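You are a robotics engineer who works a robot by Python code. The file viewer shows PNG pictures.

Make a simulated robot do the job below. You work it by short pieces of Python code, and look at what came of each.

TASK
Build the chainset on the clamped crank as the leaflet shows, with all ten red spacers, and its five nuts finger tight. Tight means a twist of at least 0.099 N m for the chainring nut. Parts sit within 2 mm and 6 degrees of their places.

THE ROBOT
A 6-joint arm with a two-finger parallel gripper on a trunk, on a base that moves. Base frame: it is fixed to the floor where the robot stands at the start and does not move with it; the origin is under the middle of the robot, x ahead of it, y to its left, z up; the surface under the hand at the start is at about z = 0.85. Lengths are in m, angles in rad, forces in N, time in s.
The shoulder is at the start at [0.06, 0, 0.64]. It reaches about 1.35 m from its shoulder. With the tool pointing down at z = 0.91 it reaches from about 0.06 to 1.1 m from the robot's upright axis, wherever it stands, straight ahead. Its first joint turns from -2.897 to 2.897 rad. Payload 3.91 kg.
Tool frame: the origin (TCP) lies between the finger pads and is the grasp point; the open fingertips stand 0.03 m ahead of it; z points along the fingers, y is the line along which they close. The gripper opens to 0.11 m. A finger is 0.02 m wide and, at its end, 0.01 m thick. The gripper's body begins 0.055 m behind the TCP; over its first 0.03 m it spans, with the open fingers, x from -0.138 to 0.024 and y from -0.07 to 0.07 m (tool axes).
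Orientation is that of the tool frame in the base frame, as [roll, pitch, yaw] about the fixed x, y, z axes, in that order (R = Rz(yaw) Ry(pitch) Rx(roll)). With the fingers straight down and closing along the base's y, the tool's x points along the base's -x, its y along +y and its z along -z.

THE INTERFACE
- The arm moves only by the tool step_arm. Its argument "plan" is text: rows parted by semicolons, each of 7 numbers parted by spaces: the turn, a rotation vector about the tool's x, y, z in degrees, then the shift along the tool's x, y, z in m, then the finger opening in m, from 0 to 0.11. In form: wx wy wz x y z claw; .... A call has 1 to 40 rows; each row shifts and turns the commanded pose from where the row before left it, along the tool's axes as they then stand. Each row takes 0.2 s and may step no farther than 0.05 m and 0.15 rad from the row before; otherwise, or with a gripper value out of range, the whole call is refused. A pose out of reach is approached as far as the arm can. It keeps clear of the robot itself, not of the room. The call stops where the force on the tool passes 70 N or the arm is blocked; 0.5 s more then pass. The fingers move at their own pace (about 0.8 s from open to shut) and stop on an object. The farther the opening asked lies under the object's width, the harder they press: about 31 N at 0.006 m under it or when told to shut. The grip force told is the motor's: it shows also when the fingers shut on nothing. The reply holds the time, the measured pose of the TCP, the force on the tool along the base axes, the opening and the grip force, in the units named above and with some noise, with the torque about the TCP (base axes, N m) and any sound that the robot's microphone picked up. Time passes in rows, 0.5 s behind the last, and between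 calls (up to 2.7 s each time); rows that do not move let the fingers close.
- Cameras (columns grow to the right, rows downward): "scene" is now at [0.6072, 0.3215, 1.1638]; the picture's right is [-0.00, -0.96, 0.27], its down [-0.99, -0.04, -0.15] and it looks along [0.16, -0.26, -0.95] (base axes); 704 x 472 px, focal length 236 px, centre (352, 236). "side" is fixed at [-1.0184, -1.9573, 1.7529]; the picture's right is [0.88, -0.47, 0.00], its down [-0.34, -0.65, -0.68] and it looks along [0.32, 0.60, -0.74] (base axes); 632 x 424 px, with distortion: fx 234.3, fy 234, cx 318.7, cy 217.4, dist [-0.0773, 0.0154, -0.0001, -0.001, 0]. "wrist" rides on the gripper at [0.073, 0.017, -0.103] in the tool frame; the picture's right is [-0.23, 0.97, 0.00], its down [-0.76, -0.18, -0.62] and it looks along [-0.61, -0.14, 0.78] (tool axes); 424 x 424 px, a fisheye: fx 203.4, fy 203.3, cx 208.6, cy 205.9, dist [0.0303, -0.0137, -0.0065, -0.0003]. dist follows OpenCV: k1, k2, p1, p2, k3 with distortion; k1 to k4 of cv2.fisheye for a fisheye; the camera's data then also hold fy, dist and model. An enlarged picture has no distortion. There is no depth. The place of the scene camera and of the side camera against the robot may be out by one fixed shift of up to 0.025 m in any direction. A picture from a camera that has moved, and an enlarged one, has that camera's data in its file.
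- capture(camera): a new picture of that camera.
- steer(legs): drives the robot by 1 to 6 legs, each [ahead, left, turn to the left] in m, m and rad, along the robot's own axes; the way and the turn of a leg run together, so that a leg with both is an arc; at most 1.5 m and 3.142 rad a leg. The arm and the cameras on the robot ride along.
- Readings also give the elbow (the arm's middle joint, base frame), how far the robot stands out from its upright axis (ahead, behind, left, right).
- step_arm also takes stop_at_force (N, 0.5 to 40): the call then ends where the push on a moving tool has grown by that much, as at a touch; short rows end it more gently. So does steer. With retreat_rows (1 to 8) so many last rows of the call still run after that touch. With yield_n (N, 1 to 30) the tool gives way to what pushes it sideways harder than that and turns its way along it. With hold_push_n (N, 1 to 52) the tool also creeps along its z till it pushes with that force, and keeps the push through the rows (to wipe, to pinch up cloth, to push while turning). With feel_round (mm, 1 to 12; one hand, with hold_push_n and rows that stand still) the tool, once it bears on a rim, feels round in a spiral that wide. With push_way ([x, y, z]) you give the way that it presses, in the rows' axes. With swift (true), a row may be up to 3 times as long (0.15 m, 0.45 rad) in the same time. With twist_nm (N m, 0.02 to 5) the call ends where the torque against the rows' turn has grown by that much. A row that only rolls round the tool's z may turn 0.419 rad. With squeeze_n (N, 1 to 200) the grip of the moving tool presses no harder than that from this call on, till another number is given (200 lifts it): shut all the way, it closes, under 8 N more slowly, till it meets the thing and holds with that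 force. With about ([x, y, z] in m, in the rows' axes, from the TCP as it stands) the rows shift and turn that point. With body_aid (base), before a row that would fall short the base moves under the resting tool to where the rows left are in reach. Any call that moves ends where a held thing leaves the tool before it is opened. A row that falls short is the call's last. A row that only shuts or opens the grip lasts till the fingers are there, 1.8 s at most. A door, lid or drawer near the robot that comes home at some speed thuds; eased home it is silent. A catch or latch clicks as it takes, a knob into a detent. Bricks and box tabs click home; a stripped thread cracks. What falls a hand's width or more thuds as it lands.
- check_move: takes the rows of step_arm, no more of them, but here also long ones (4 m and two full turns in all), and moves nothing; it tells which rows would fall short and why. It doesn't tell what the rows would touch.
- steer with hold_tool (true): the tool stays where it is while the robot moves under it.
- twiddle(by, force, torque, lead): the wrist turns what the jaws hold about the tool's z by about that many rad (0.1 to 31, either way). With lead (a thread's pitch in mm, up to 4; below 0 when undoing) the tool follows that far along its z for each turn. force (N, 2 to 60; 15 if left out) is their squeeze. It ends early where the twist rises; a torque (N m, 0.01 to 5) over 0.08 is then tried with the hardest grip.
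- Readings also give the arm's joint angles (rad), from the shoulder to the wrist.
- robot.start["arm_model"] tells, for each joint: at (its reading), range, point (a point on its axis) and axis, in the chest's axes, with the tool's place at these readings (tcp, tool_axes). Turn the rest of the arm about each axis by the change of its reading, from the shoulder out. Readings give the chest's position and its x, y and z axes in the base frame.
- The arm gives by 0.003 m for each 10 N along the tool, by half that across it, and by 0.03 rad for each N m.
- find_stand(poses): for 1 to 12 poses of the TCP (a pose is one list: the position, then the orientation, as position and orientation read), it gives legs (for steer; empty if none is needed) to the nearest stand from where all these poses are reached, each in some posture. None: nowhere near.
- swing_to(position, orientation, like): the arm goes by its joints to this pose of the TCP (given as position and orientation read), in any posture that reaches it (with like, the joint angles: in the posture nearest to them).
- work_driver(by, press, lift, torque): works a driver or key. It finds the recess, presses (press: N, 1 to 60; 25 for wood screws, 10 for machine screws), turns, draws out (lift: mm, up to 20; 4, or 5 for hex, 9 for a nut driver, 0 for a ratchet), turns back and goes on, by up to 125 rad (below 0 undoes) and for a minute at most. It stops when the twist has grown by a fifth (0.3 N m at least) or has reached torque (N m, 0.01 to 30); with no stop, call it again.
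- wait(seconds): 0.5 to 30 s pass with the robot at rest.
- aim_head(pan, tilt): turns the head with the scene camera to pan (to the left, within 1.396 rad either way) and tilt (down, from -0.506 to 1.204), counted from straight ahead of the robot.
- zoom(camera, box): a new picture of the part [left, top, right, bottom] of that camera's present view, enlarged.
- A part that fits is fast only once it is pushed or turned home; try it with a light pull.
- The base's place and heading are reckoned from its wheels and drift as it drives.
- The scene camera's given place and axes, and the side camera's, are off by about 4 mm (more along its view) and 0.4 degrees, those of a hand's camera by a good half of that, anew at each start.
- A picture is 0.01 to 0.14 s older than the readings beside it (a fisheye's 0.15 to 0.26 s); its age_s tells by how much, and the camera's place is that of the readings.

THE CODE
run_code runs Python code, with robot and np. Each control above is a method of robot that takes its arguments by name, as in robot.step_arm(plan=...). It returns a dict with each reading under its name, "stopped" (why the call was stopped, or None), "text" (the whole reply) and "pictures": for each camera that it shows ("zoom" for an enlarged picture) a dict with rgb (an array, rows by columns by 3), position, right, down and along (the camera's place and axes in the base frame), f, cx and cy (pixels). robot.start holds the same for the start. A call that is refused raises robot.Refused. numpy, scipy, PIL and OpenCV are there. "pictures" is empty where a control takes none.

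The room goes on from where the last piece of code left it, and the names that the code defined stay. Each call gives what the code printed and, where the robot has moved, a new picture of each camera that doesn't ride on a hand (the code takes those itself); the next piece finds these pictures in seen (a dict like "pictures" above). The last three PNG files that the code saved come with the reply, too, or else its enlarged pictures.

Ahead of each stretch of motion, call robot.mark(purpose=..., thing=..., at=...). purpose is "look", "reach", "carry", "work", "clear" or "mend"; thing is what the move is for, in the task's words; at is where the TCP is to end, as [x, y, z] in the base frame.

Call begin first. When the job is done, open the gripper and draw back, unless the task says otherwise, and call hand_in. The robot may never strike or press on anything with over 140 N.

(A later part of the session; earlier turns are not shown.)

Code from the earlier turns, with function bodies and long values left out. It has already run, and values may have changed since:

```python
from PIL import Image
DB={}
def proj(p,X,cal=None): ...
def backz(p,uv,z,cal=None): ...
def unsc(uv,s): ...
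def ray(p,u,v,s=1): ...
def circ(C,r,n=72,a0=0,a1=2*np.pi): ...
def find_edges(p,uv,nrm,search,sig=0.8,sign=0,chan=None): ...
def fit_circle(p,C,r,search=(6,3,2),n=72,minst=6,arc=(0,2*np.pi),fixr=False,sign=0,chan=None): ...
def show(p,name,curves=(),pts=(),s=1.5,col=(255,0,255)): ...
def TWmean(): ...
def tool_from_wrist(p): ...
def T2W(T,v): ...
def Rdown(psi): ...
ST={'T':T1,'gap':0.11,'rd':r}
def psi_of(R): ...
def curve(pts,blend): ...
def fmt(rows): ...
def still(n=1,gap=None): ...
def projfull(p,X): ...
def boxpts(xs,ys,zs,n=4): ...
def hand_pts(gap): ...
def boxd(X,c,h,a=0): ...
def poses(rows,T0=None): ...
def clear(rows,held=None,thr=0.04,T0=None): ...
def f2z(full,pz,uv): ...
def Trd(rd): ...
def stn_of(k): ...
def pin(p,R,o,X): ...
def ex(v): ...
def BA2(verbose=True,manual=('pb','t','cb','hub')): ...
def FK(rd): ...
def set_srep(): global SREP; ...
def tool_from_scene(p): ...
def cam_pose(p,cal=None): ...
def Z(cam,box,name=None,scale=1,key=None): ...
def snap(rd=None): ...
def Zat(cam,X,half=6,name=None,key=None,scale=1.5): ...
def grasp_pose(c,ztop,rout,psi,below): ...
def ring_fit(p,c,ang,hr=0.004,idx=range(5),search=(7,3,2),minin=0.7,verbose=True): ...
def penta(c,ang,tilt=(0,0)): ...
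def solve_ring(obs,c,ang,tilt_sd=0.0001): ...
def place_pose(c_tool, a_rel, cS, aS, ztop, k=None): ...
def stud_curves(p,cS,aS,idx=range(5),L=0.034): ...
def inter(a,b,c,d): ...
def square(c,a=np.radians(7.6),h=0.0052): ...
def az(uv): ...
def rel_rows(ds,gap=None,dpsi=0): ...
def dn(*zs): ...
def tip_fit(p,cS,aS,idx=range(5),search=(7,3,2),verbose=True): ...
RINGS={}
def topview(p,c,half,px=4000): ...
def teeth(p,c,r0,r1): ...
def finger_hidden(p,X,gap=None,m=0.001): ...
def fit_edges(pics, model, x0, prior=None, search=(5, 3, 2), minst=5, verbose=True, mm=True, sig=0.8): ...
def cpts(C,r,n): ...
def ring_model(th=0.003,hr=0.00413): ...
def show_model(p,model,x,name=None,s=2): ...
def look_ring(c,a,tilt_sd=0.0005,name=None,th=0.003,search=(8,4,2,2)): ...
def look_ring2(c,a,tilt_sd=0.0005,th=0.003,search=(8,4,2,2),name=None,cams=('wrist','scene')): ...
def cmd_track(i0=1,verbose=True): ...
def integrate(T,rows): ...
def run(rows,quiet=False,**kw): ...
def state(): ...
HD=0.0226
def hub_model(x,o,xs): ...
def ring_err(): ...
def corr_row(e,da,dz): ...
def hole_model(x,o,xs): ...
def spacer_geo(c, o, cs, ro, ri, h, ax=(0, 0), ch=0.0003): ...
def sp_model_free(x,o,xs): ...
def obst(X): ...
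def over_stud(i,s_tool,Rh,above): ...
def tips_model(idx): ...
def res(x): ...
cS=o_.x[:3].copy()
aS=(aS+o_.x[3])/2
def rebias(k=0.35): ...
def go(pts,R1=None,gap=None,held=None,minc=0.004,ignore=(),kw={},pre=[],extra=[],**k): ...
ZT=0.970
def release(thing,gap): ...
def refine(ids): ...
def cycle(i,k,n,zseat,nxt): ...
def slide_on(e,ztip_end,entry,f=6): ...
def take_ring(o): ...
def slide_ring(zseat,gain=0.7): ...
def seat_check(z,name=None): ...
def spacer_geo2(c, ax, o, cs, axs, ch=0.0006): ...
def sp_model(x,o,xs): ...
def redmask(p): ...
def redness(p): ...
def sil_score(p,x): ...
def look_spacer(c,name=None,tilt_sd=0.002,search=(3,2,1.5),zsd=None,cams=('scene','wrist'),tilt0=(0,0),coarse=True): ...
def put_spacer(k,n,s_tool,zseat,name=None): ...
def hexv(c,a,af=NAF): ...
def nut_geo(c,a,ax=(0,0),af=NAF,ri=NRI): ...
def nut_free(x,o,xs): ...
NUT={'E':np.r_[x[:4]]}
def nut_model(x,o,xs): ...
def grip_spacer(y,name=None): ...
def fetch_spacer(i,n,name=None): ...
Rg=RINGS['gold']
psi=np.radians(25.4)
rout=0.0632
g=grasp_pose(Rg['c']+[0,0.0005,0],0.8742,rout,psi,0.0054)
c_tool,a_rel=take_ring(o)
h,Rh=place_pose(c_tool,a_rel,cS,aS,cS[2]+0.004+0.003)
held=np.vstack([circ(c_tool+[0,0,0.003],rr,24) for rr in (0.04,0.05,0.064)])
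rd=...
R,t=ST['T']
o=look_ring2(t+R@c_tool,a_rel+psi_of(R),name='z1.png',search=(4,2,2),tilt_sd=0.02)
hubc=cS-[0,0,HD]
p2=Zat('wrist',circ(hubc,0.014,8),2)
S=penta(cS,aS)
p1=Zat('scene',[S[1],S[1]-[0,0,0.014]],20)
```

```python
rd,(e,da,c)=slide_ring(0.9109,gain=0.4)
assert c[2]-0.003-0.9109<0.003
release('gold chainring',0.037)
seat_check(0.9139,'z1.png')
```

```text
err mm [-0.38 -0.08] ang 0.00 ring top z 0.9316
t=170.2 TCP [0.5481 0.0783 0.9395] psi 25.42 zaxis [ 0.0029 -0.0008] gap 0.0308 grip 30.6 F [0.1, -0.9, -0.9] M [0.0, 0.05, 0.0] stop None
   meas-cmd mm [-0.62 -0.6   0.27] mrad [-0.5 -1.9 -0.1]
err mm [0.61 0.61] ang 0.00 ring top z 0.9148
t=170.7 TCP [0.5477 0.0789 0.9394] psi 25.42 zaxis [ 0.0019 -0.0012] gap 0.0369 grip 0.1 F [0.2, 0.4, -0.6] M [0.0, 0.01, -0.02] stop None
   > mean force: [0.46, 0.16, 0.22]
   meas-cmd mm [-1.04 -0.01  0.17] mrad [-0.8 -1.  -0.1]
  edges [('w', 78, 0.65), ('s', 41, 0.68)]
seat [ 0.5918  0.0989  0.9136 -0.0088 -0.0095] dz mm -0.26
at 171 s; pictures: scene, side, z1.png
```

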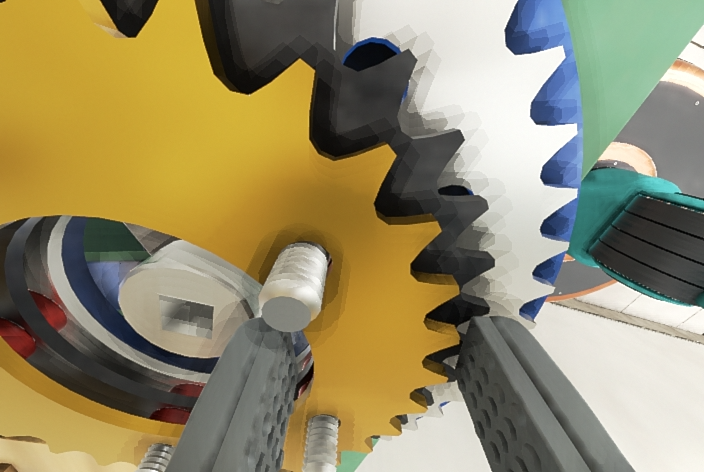

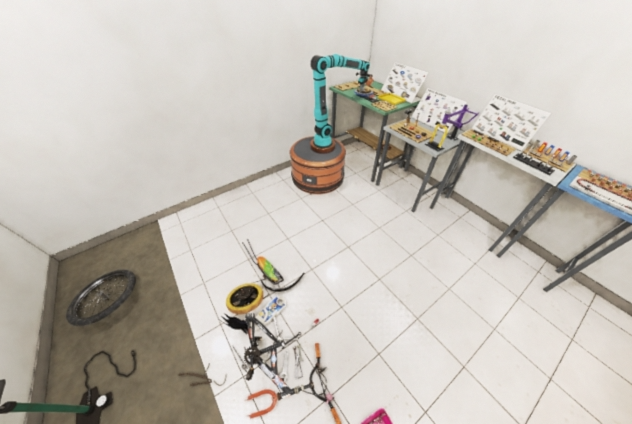

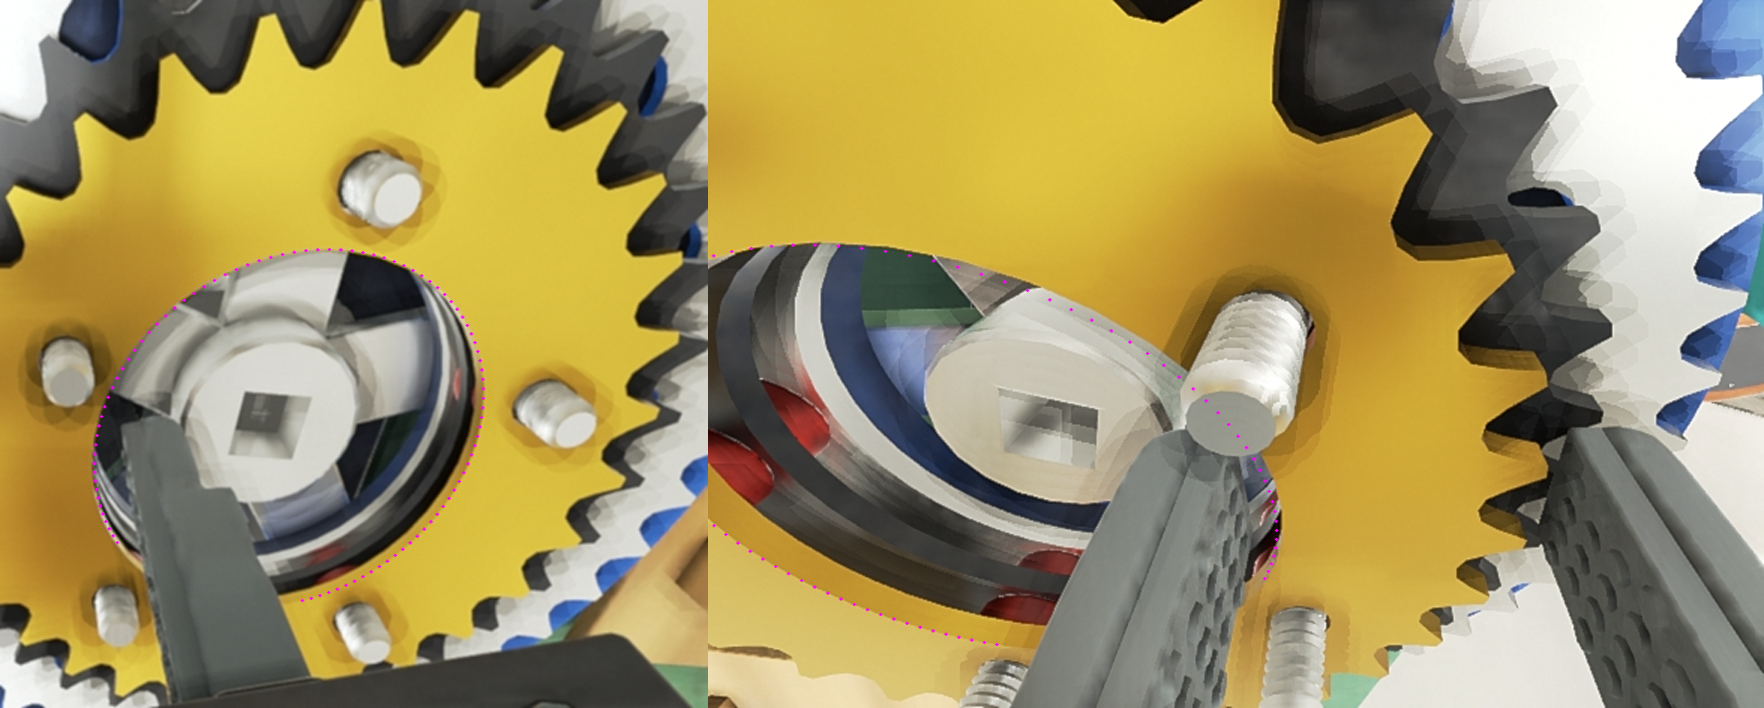

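```python
p=DB['s10_n']; E=NUT['E']
for tp_,bt in (((997-636,270),(954-636,219)),((1217-636,176),(1142-636,134)),((955-636,483),(917-636,405))):
    X=backz(p,unsc(tp_,1.5),E[2])[0]; o_,d=ray(p,*bt,1.5); s_=(X-o_)[:2]@d[:2]/(d[:2]@d[:2]); print('nut height',X[2]-(o_+s_*d)[2])
p=DB['s0_board']
print(backz(p,unsc([(368,236),(448,455),(558,221)],1.5),0.8664),backz(p,unsc([(448,196),(523,185)],1.5),0.8745))
print('pins',backz(p,unsc([(343,212),(565,178),(633,168)],1.5),0.869))
p=DB['s_nuts']
x=fit_edges([p],nut_model,np.r_[0.667,-0.2085,0.874,np.radians(37.5),0,0],lambda x:x[4:]/0.002,search=(8,4,2,2)); print('C',x); NUT['C']=x[:4]
A0=backz(DB['s0_board'],unsc((368,236),1.5),0.8664)[0]
x=fit_edges([p],nut_model,np.r_[A0+[0,-0.0008,0],np.radians(37.5),0,0],lambda x:np.r_[x[4:]/0.002,(x[2]-0.8663)/0.0001],search=(10,5,2,2)); print('A',x,np.degrees(x[3])); NUT['A']=x[:4]
im=show(p,None,[proj(p,hexv(NUT[k][:3],NUT[k][3])) for k in 'ABCD'],s=2); Image.fromarray(im[:600]).save('z1.png')
show(DB['s_nD'],'z2.png',[proj(DB['s_nD'],hexv(NUT['D'][:3],NUT['D'][3])),proj(DB['s_nD'],circ([0.6716,-0.2437,0.865],0.006))]);
```

```text
nut height 0.008218075036500627
nut height 0.008636483828448838
nut height 0.008934403697863358
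[[ 0.65   -0.1474  0.8664]
 [ 0.5823 -0.1668  0.8664]
 [ 0.6572 -0.2373  0.8664]] [[ 0.6624 -0.172   0.8745]
 [ 0.6671 -0.2077  0.8745]]
pins [[ 0.6569 -0.1338  0.869 ]
 [ 0.6714 -0.2396  0.869 ]
 [ 0.6762 -0.2752  0.869 ]]
  edges [('s', 80, 1.0)]
C [ 0.6669 -0.2085  0.8741  0.6557 -0.      0.0001]
  edges [('s', 34, 0.65)]
A [ 0.65   -0.1489  0.8663  0.88    0.     -0.0001] 50.421809685459465
at 171 s; pictures: z1.png, z2.png
```

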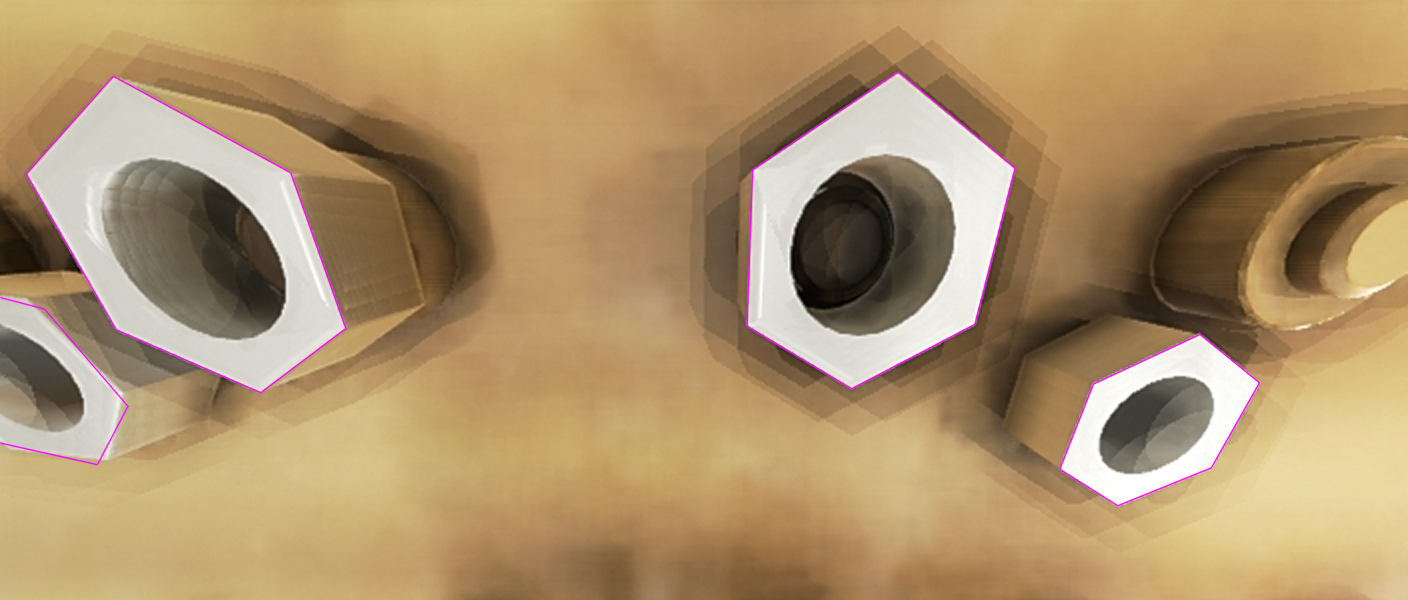

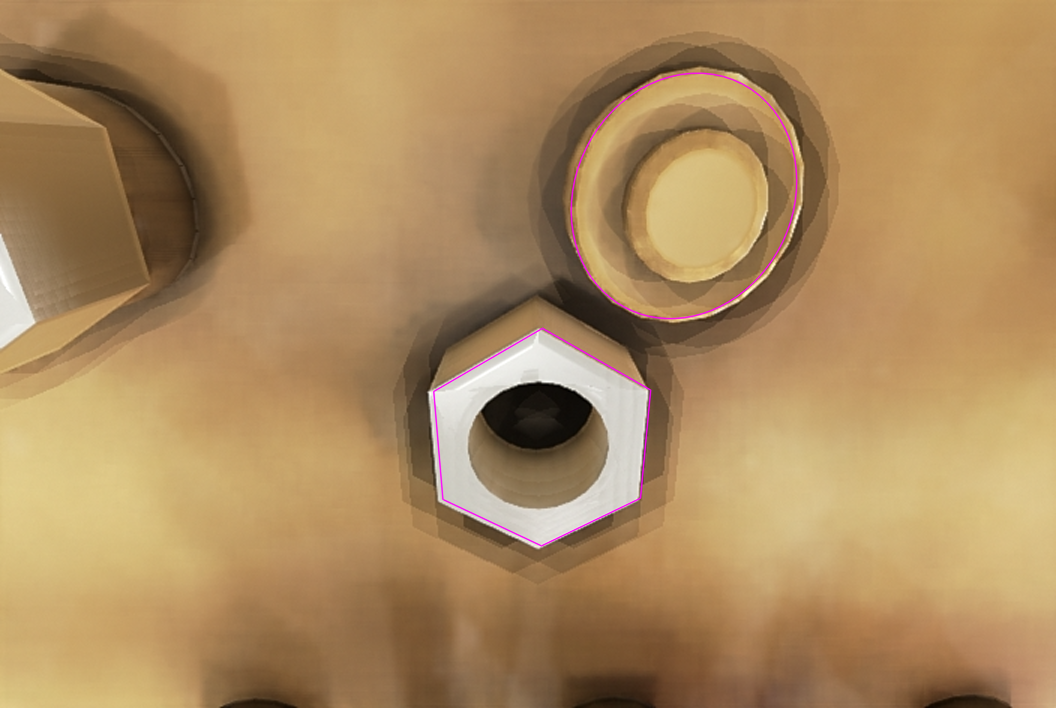

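```python
NH=0.009
def look_nut(c,a,name=None,tilt_sd=0.003,search=(10,5,2,1.5),tilt0=(0,0)):
    c=np.array(c[:3],float)
    pics=[Zat(cam,np.vstack([circ(c+[0,0,0.002],0.011,8),circ(c-[0,0,NH],0.011,8)]),10 if cam=='scene' else 5) for cam in ('scene','wrist')]
    best=None; R,t=ST['T']
    for dx,dz in [(0,0),(0.0012,0),(-0.0012,0),(0,0.0012),(0,-0.0012)]:
        x=fit_edges(pics,nut_model,np.r_[c+dx*R[:,0]+[0,0,dz],a,tilt0],lambda x:(x[4:]-tilt0)/tilt_sd,search,verbose=False)
        sc=[]
        for p in pics:
            X,Tg=nut_model(x,None,x); uv=proj(p,X); tg=proj(p,X+1e-4*Tg)-uv; nr=np.stack([tg[:,1],-tg[:,0]],1); nr/=np.linalg.norm(nr,axis=1,keepdims=True)
            pxmm=np.linalg.norm(tg,axis=1).max()*10; e,st=find_edges(p,uv,nr,max(3,0.5*pxmm)); vis=~finger_hidden(p,X)
            sc.append(((st>5)&(np.linalg.norm(e-uv,axis=1)<0.3*pxmm))[vis].mean())
        if best is None or sum(sc)>sum(best[1])+0.02: best=(x,sc)
        if min(best[1])>0.85: break
    x,sc=best; ST['sc']=sc
    print('  nut',x[:3],'ang %.1f'%(np.degrees(x[3])%60),'tilt',x[4:],'in tool mm',np.round(R.T@(x[:3]-t)*1000,2),'rel %.1f'%((np.degrees(x[3]-psi_of(R))+30)%60-30),'fit',np.round(sc,2))
    if name: Image.fromarray(np.hstack([show_model(p,nut_model,x,s=1.5 if p['cam']=='scene' else 1.67)[:708] for p in pics])).save(name)
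    return x
rebias(0.4)
N=NUT['B']; psi=np.radians(37.5); g=np.r_[N[:2],N[2]+0.0235]; t=ST['C'][1]
robot.mark(purpose='reach',thing='chainring nut 1',at=[float(v) for v in g])
rd=go([[t[0],t[1],0.976],[g[0],g[1],0.964],g],Rdown(psi),gap=0.021,gap_at=0.3,blend=[0.017,0.04],rot=(0.2,0.75),extra=still(1,0.021))
x=look_nut(N,N[3],'z1.png')
```

```text
rows 13 clearance: {'fingers-studs': (-0.012, 0)}
t=174.4 TCP [ 0.6615 -0.1739  0.8963] psi 37.21 zaxis [0.004  0.0036] gap 0.0209 grip 0.1 F [-0.3, 0.0, -0.9] M [-0.01, 0.0, 0.02] stop None
   meas-cmd mm [-0.65 -0.88 -1.19] mrad [ 3.6 -4.  -5.1]
  nut [ 0.6617 -0.1726  0.8742] ang 37.4 tilt [0.0005 0.0009] in tool mm [ 0.89  0.81 22.17] rel 0.2 fit [0.99 1.  ]
at 174 s; pictures: scene, side, z1.png
```

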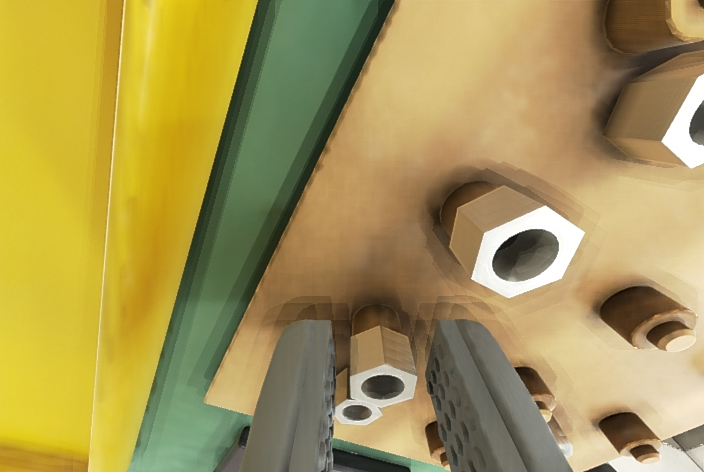

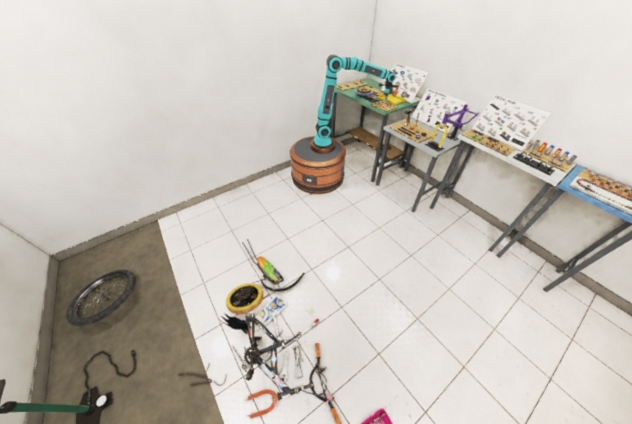

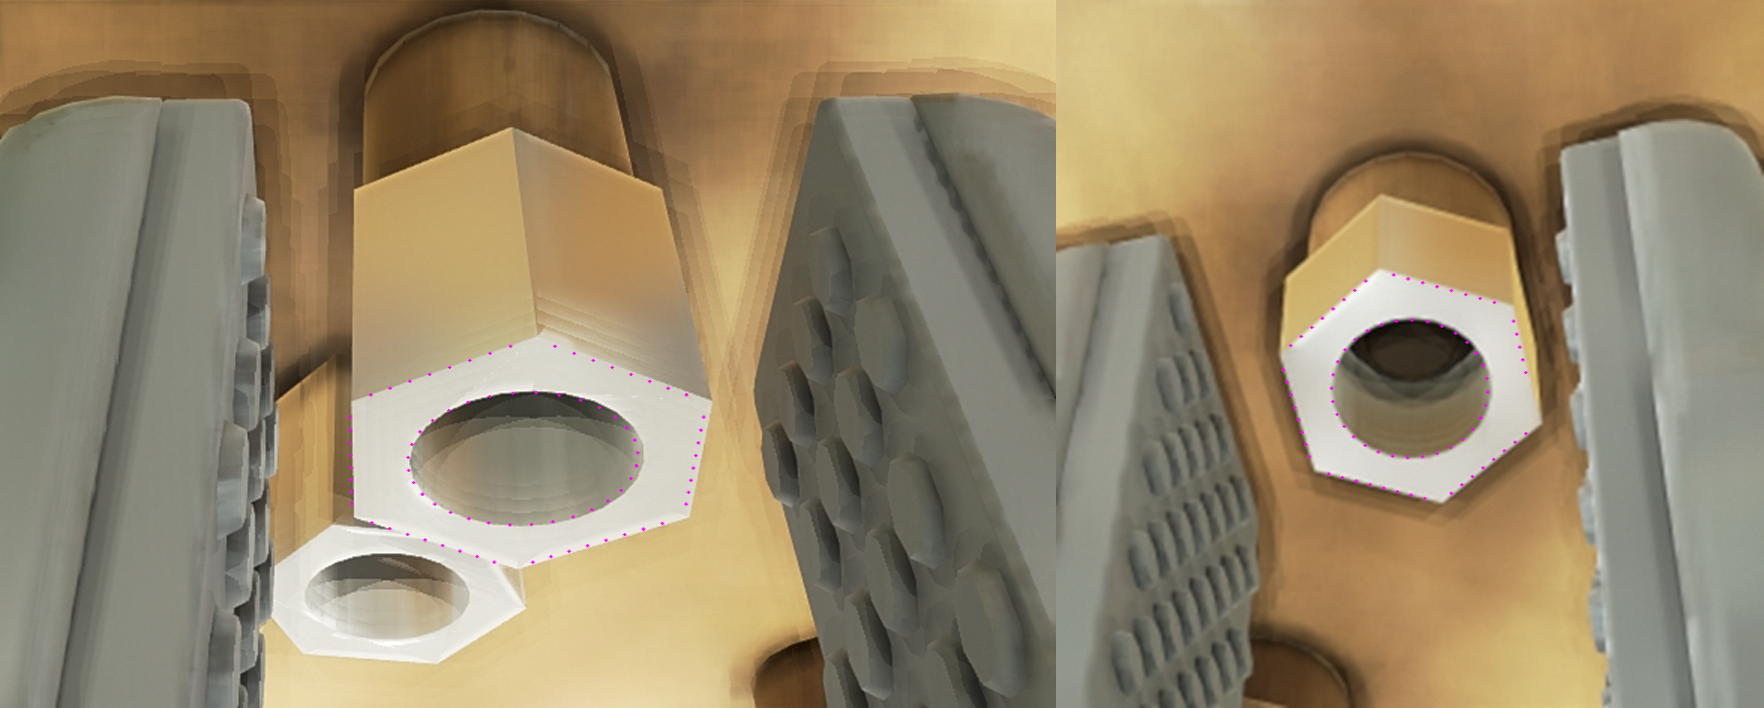

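```python
pA=Zat('wrist',circ(NUT['A'][:3],0.022,8),2); DB['w_A']=pA
xa=fit_edges([pA],nut_model,np.r_[NUT['A'],0,0],lambda x:np.r_[x[4:]/0.002,(x[2]-0.8663)/0.0001],search=(8,4,2,2)); print('A',xa[:3],np.degrees(xa[3])%60)
f=fit_circle(pA,[0.6574,-0.1373,0.865],0.0062,search=(8,4,2)); print('peg1',f['C'],f['r'],f['inl'])
show(pA,'z2.png',[proj(pA,hexv(xa[:3],xa[3])),proj(pA,circ(f['C'],f['r']))],s=2); NUT['A']=xa[:4]; PEG1=f['C']
def grip_nut(x,want=(0,0,0.023),name=None,gain=0.8):
    R,t=ST['T']; d=R.T@(x[:3]-t)-np.array(want); pre=[]
    if np.abs(d).max()>0.0006: pre=[np.r_[0,0,0,d*gain,ST['gap']]]
    rd=run(pre+still(1,0.0)+still(1,0.0)); assert 0.0105<rd['finger_gap']<0.0135
    R,t=ST['T']; d=R.T@(x[:3]-t); d[1]=0
    x=look_nut(t+R@d,psi_of(R),name,tilt_sd=0.03); assert min(ST['sc'])>0.7; return R.T@(x[:3]-t),x
n_tool,x=grip_nut(x)
def carry_nut(k,n,n_tool,Rh,name=None):
    t=ST['C'][1]; h=np.r_[penta(cS,aS)[k][:2],cS[2]+0.0035+NH]-Rh@n_tool
    robot.mark(purpose='carry',thing='chainring nut %d onto a stud'%n,at=[float(h[0]),float(h[1]),float(h[2]-0.005)])
    go([[t[0],t[1],ZT],[h[0],h[1],ZT+0.003],h],Rh,blend=[0.05,0.011],rot=(0.2,0.8),extra=still(1))
    R,t=ST['T']; x=look_nut(t+R@n_tool,psi_of(R),name,tilt_sd=0.03,search=(4,2,1.5))
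    e=penta(cS,aS)[k]-(x[:3]-[0,0,NH]); print('  offset mm',np.round(e*1000,2)); return R.T@(x[:3]-t),x,e
n_tool,x,e=carry_nut(3,1,n_tool,Rdown(psi),'z1.png')
```

```text
edges [('w', 80, 0.72)]
A [ 0.6494 -0.1478  0.8664] 58.15641163558751
peg1 [ 0.6571 -0.1366  0.865 ] 0.00618069464090714 0.7222222222222222
t=175.2 TCP [ 0.662  -0.1722  0.897 ] psi 37.21 zaxis [0.003  0.0042] gap 0.0122 grip 30.8 F [0.3, -0.5, -0.6] M [-0.01, 0.04, 0.03] stop None
   > mean force: [0.03, -0.16, -0.16]
   meas-cmd mm [-0.03  0.18 -0.78] mrad [ 3.  -1.6 -3.3]
  nut [ 0.6625 -0.1726  0.8749] ang 37.1 tilt [-0.0016  0.0038] in tool mm [-0.71  0.04 22.08] rel -0.1 fit [0.96 1.  ]
rows 12 clearance: {'fingers-studs': (0.005, 11)}
t=178.7 TCP [0.5716 0.0628 0.9588] psi 37.24 zaxis [-0.0012  0.0037] gap 0.0122 grip 30.7 F [-1.0, 0.5, -0.5] M [0.02, 0.01, -0.03] stop None
   meas-cmd mm [ 0.53  0.63 -0.23] mrad [ 3.7  1.3 -4.5]
  nut [0.572  0.0623 0.9367] ang 37.4 tilt [0.0001 0.007 ] in tool mm [-0.72  0.02 22.07] rel 0.1 fit [0.94 0.92]
  offset mm [-0.49 -0.69 -3.27]
at 179 s; pictures: scene, side, z2.png, z1.png
```

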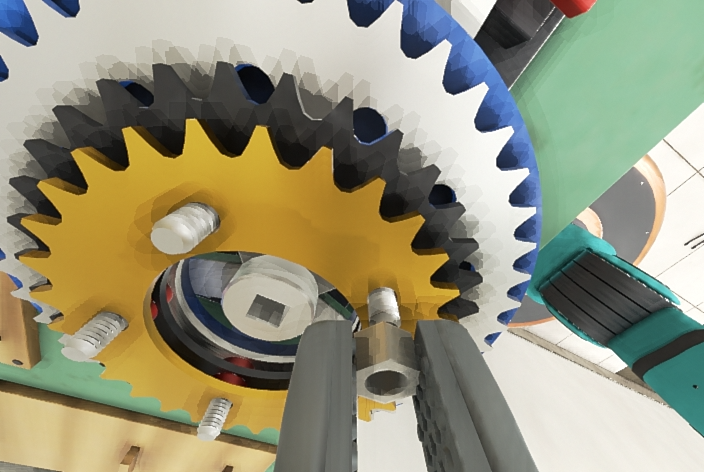

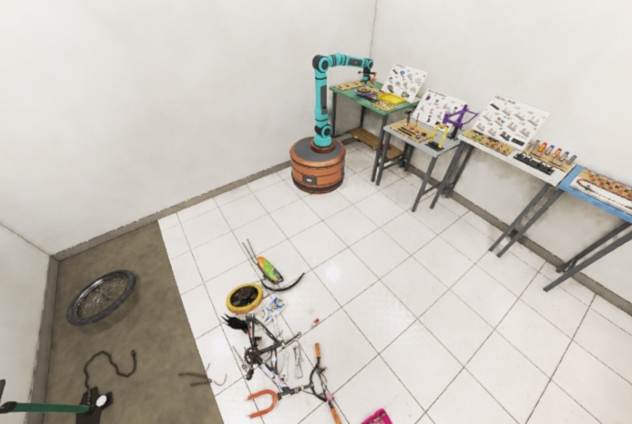

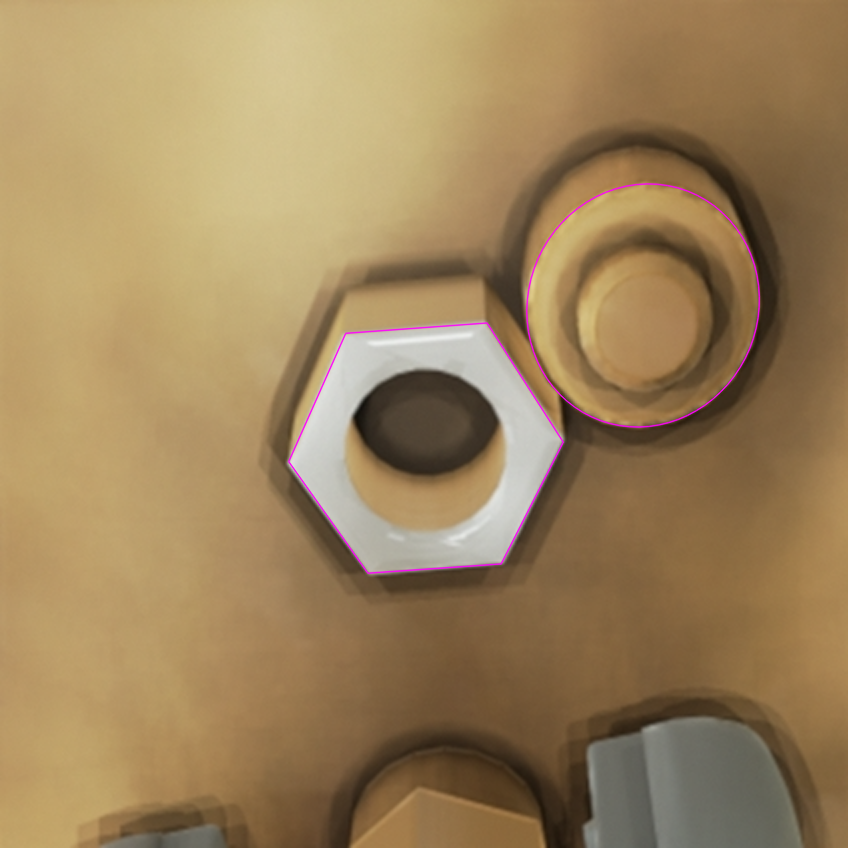

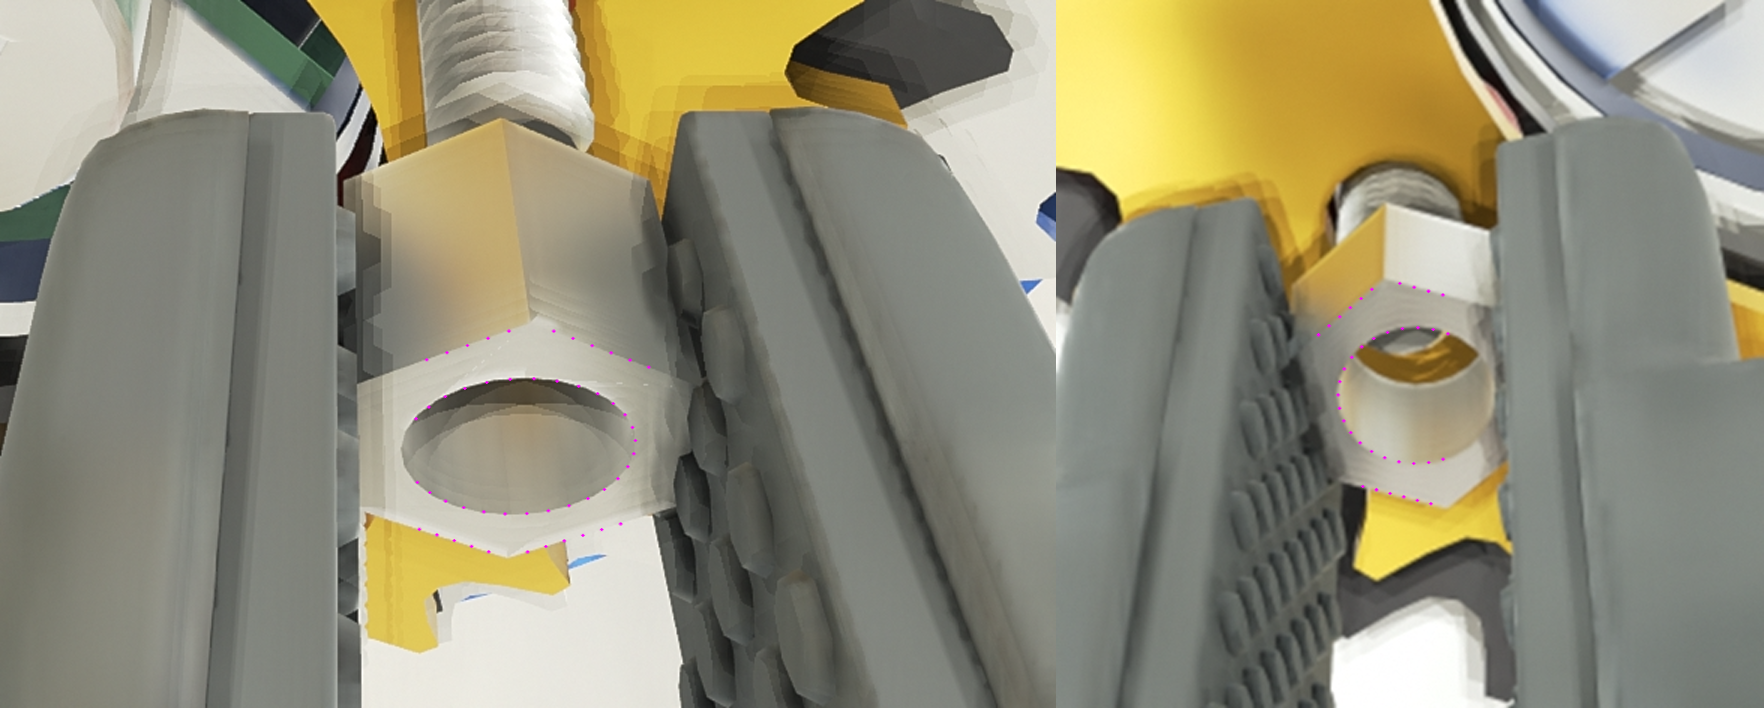

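```python
def seat_nut(e,deep=0.008,f=4):
    first=-e[2]-0.001
    rd=run(rel_rows([[0.6*e[0],0.6*e[1],-first]]+dn(*[0.001]*int(round((deep+0.001)/0.001)))),stop_at_force=f); return rd
rd=seat_nut(e)
R,t=ST['T']; x=look_nut(t+R@n_tool,psi_of(R),'z1.png',tilt_sd=0.03,search=(4,2,1.5))
print('nut bottom below tip mm',(cS[2]-(x[2]-NH))*1000,'lateral',(x[:2]-penta(cS,aS)[3][:2])*1000); print(rd['text'])
```

```text
t=181.1 TCP [0.5708 0.0616 0.9496] psi 37.24 zaxis [0.0004 0.0029] gap 0.0122 grip 31.4 F [2.1, -1.4, -0.2] M [-0.03, -0.03, -0.01] stop stopped in row 10: the force on the tool changed by as much as was asked; the commanded pose now lies on the row's line, as far along as the tool got
   > stopped in row 10: the force on the tool changed by as much as was asked; the commanded pose now lies on the row's line, as far along as the tool got
   meas-cmd mm [0. 0. 0.] mrad [0. 0. 0.]
  nut [0.5714 0.0609 0.9272] ang 37.3 tilt [-0.0009  0.0032] in tool mm [-0.91  0.01 22.41] rel 0.1 fit [0.96 0.95]
nut bottom below tip mm 6.243225326369117 lateral [-0.1332 -0.7003]
time: 181.1
position: [0.5706, 0.0623, 0.95]
orientation: [3.139, -0.001, 2.222]
ft_force: [2.1, -1.4, -0.2]
wrist_torque: [-0.03, -0.03, -0.01]
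finger_gap: 0.0122
grip_force: 31.4
joint angles: [-0.12, -0.133, 0.0, 1.927, 0.002, 1.342, 1.04]
elbow: [0.0278, -0.0049, 1.2319]
joints allow a turn about the tool's z of: [1.92, -4.014]
robot x, y, heading: [-0.0003, 0.003, -0.0]
stands out: [0.665, 0.305, 0.305, 0.305]
chest position: [0.0597, 0.0007, 0.6404]
chest axes: [[1.0, 0.0, -0.0025], [0.0, 1.0, -0.0001], [0.0025, 0.0001, 1.0]]
head pan, tilt: [0.002, 0.499]
stops so far: 1, the hardest at 108 N
stopped in row 10: the force on the tool changed by as much as was asked; the commanded pose now lies on the row's line, as far along as the tool got
at 181 s; pictures: scene, side, z1.png
```

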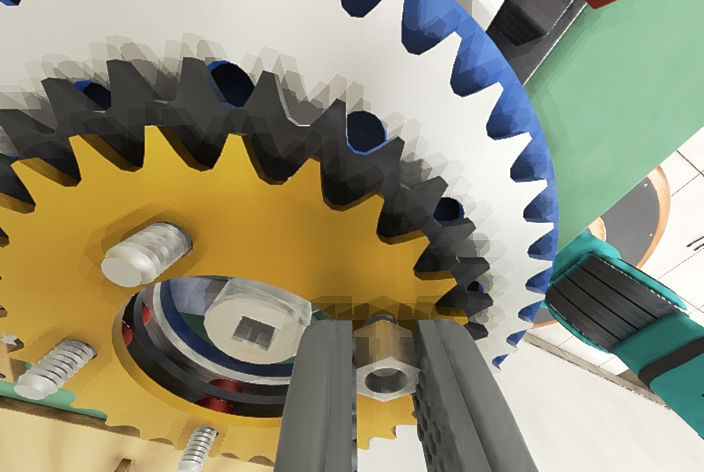

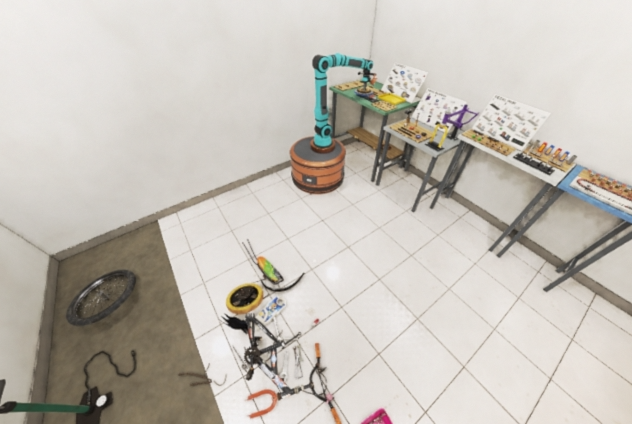

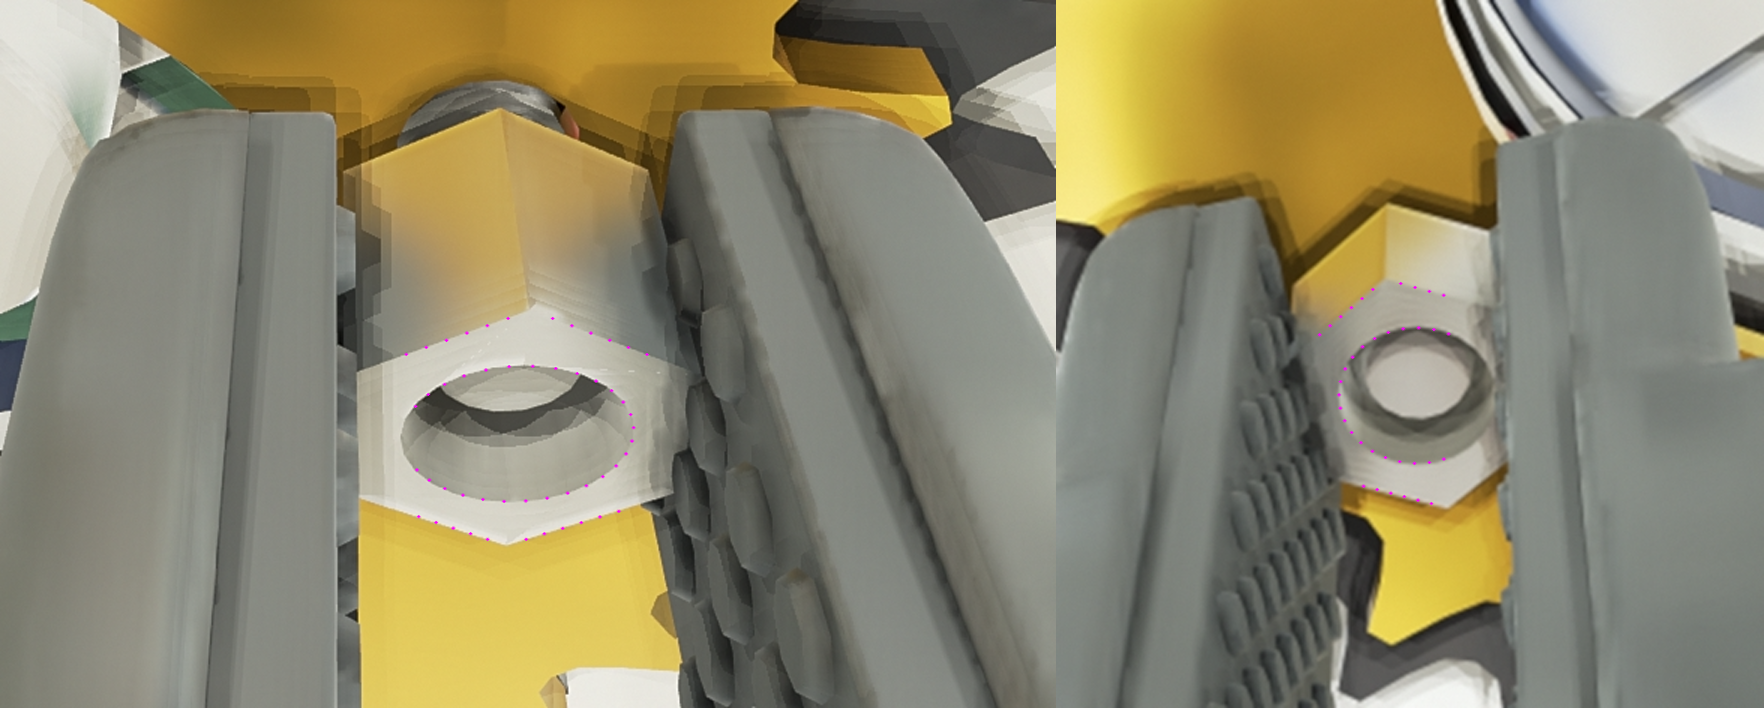

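```python
robot.mark(purpose='work',thing='screw down chainring nut 1',at=[0.5714,0.061,0.9452])
rd=run([np.r_[0,0,0,-0.0006,0,0,0.0]])
z0=x[2]; T0=ST['T']
def twiddle(**k):
    rd=robot.twiddle(**k); snap(rd); ST['C']=ST['T']; ST['gap']=rd['finger_gap']; state(); print('   joints',rd['joint angles']); return rd
rd=twiddle(by=6.3,lead=1.25,torque=0.15)
R,t=ST['T']; S=penta(cS,aS)
Image.fromarray(np.hstack([show(Zat('scene',circ([*S[3][:2],0.923],0.016,8),10),None,s=1.5),show(Zat('wrist',circ([*S[3][:2],0.923],0.016,8),5),None,s=1.67)[:708]])).save('z1.png')
```

```text
t=181.5 TCP [0.5708 0.0616 0.9496] psi 37.25 zaxis [0.0002 0.0032] gap 0.0122 grip 31.5 F [1.7, 1.5, -0.7] M [-0.01, 0.01, -0.01] stop None
   meas-cmd mm [-0.37  0.48  0.02] mrad [0.3 0.2 0.1]
t=206.4 TCP [0.5712 0.0606 0.9479] psi 36.43 zaxis [0.0039 0.0058] gap 0.0215 grip 0.0 F [0.3, 0.2, -0.7] M [-0.02, -0.05, 0.05] stop None
   > mean force: [0.53, 0.06, 0.19]
   > fingers rolled: 6.301
   > strokes: 4
   joints [-0.117, -0.133, 0.0, 1.93, 0.003, 1.335, 1.051]
at 206 s; pictures: scene, side, z1.png
```

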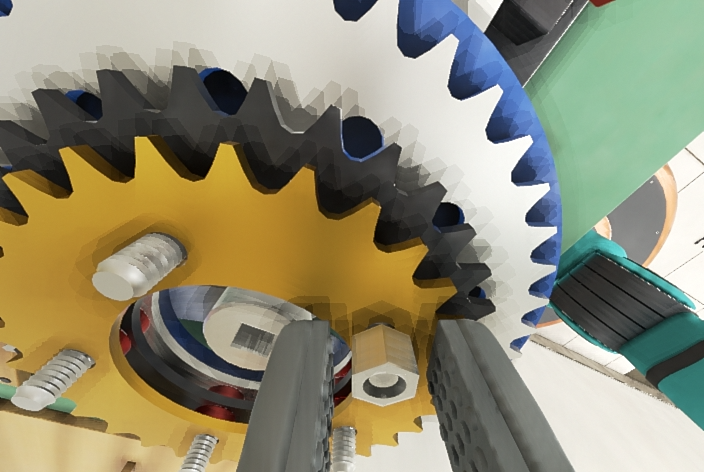

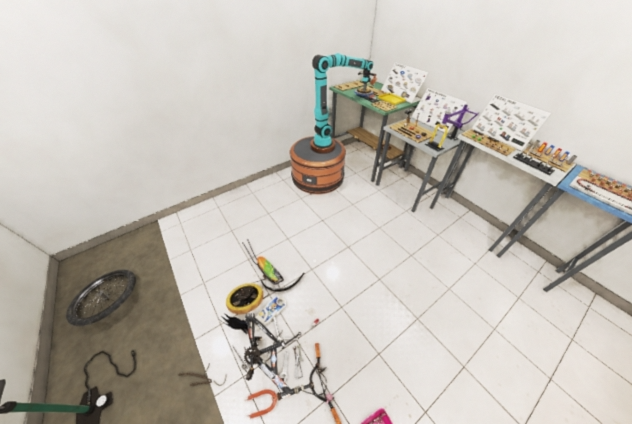

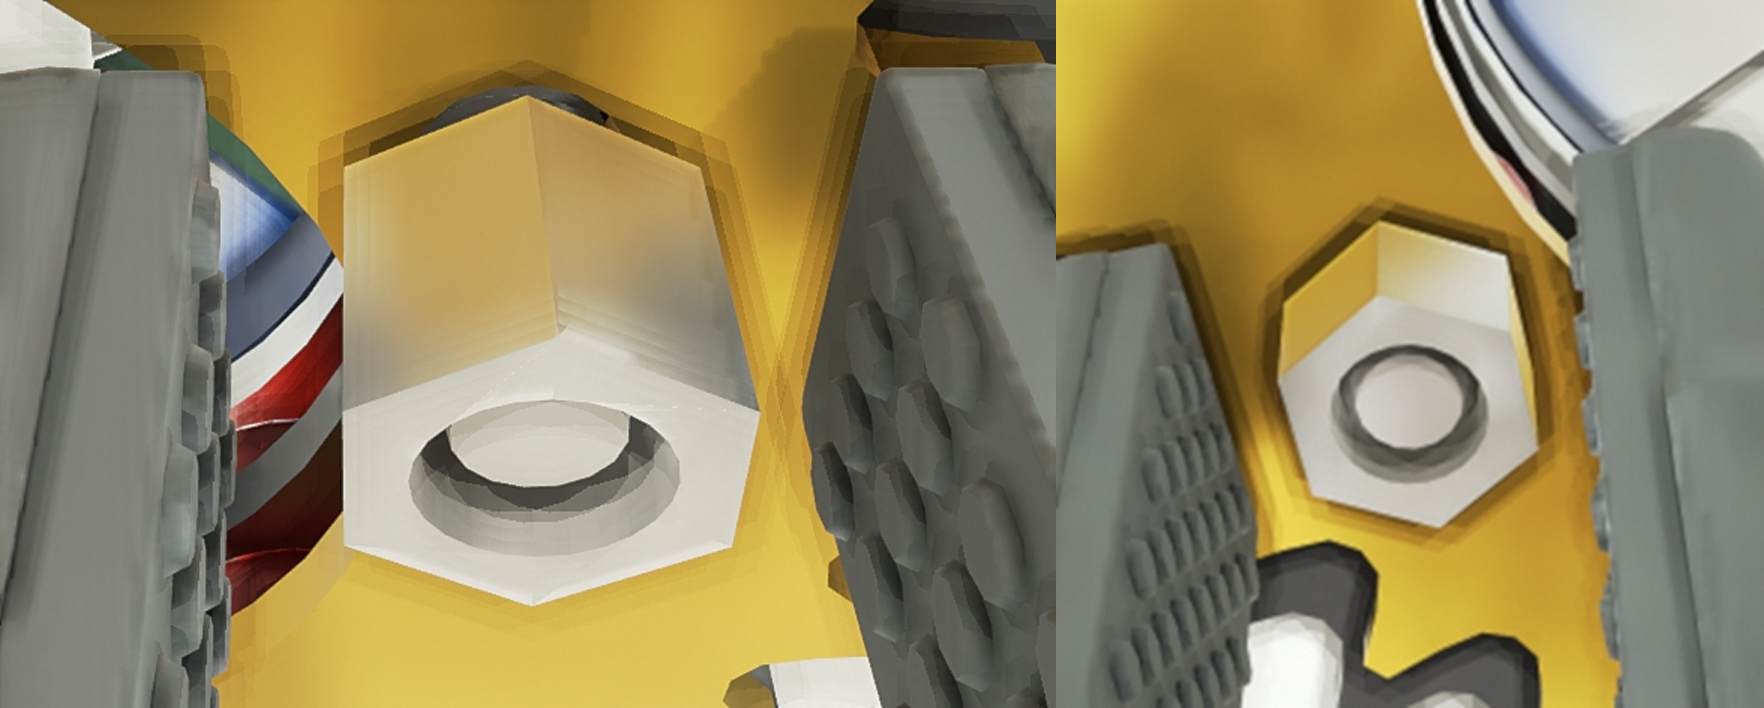

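```python
x=look_nut(np.r_[S[3][:2],0.926],psi_of(R),'z1.png',search=(4,2,1.5)); print('descent mm',(z0-x[2])*1000,'gap to ring mm',(x[2]-NH-0.9137)*1000); print(rd['text'])
```

```text
nut [0.5715 0.0609 0.926 ] ang 36.5 tilt [-0.0001  0.0005] in tool mm [-0.02  0.32 21.89] rel 0.1 fit [0.95 0.94]
descent mm 1.1642144029864188 gap to ring mm 3.3433455521424404
time: 206.4
position: [0.5716, 0.0609, 0.9484]
orientation: [3.136, -0.002, 2.208]
ft_force: [0.3, 0.2, -0.7]
mean force: [0.53, 0.06, 0.19]
wrist_torque: [-0.02, -0.05, 0.05]
finger_gap: 0.0215
grip_force: 0.0
joint angles: [-0.117, -0.133, 0.0, 1.93, 0.003, 1.335, 1.051]
elbow: [0.0278, -0.0049, 1.2319]
robot x, y, heading: [-0.0003, 0.003, -0.0]
stands out: [0.664, 0.305, 0.305, 0.305]
chest position: [0.0596, 0.0008, 0.6404]
chest axes: [[1.0, 0.0, -0.0024], [0.0, 1.0, -0.0002], [0.0024, 0.0002, 1.0]]
head pan, tilt: [0.002, 0.499]
stops so far: 1, the hardest at 108 N
fingers rolled: 6.301
strokes: 4
at 206 s; pictures: z1.png
```

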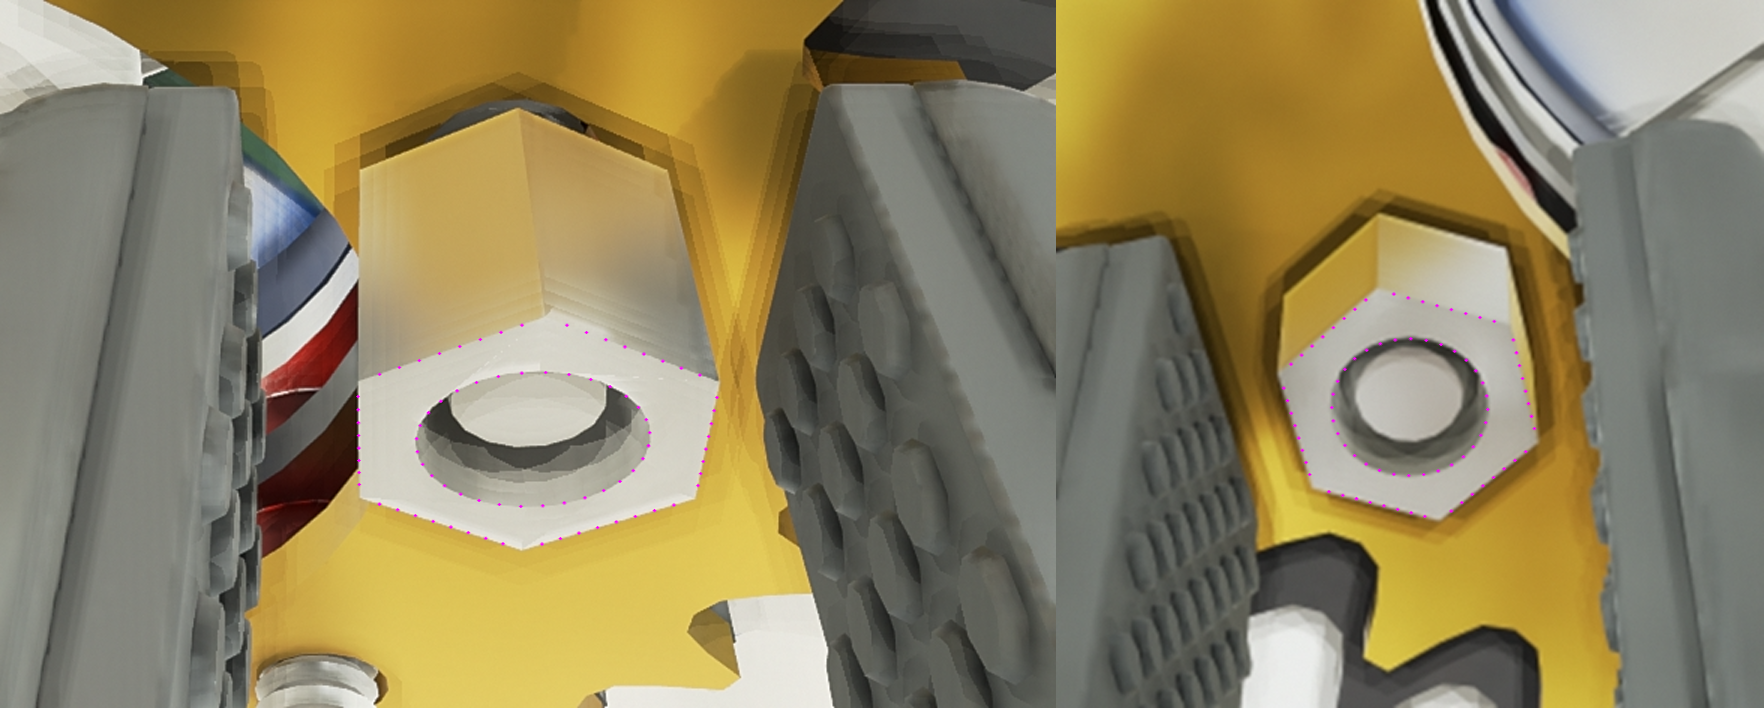

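```python
rd=run([np.r_[0,0,0,0,0.0002,-0.0015,ST['gap']]])
rd=twiddle(by=21,lead=1.25,torque=0.15); print(rd['text'])
R,t=ST['T']; x=look_nut(np.r_[S[3][:2],0.9228],psi_of(R),'z1.png',search=(4,2,1.5)); print('gap to ring mm',(x[2]-NH-0.9137)*1000)
```

```text
t=207.0 TCP [0.5716 0.0616 0.9498] psi 36.44 zaxis [0.0043 0.0057] gap 0.0215 grip 0.1 F [0.7, -0.2, -0.2] M [-0.03, -0.01, 0.01] stop None
   meas-cmd mm [0.25 0.88 0.38] mrad [-0.1 -0.4  0.1]
t=281.7 TCP [0.571  0.0612 0.9452] psi 21.28 zaxis [-0.      0.0026] gap 0.0215 grip 0.0 F [-0.6, 0.5, 0.1] M [0.01, -0.03, 0.0] stop None
   > mean force: [0.13, 0.28, 0.1]
   > fingers rolled: 19.967
   > strokes: 9
   joints [-0.12, -0.129, 0.0, 1.934, 0.002, 1.335, 1.318]
time: 281.7
position: [0.572, 0.0611, 0.9452]
orientation: [3.14, -0.002, 1.942]
ft_force: [-0.6, 0.5, 0.1]
mean force: [0.13, 0.28, 0.1]
wrist_torque: [0.01, -0.03, 0.0]
finger_gap: 0.0215
grip_force: 0.0
joint angles: [-0.12, -0.129, 0.0, 1.934, 0.002, 1.335, 1.318]
elbow: [0.0283, -0.0052, 1.2331]
robot x, y, heading: [-0.0003, 0.003, -0.0]
stands out: [0.643, 0.305, 0.305, 0.305]
chest position: [0.0596, 0.0008, 0.6404]
chest axes: [[1.0, 0.0, -0.0024], [0.0, 1.0, -0.0002], [0.0024, 0.0002, 1.0]]
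head pan, tilt: [0.002, 0.499]
stops so far: 1, the hardest at 108 N
fingers rolled: 19.967
strokes: 9
  nut [0.5713 0.0608 0.9222] ang 22.8 tilt [0.0006 0.0007] in tool mm [-0.5   0.12 23.04] rel 1.6 fit [0.86 0.85]
gap to ring mm -0.507344782261332
at 282 s; pictures: scene, side, z1.png
```

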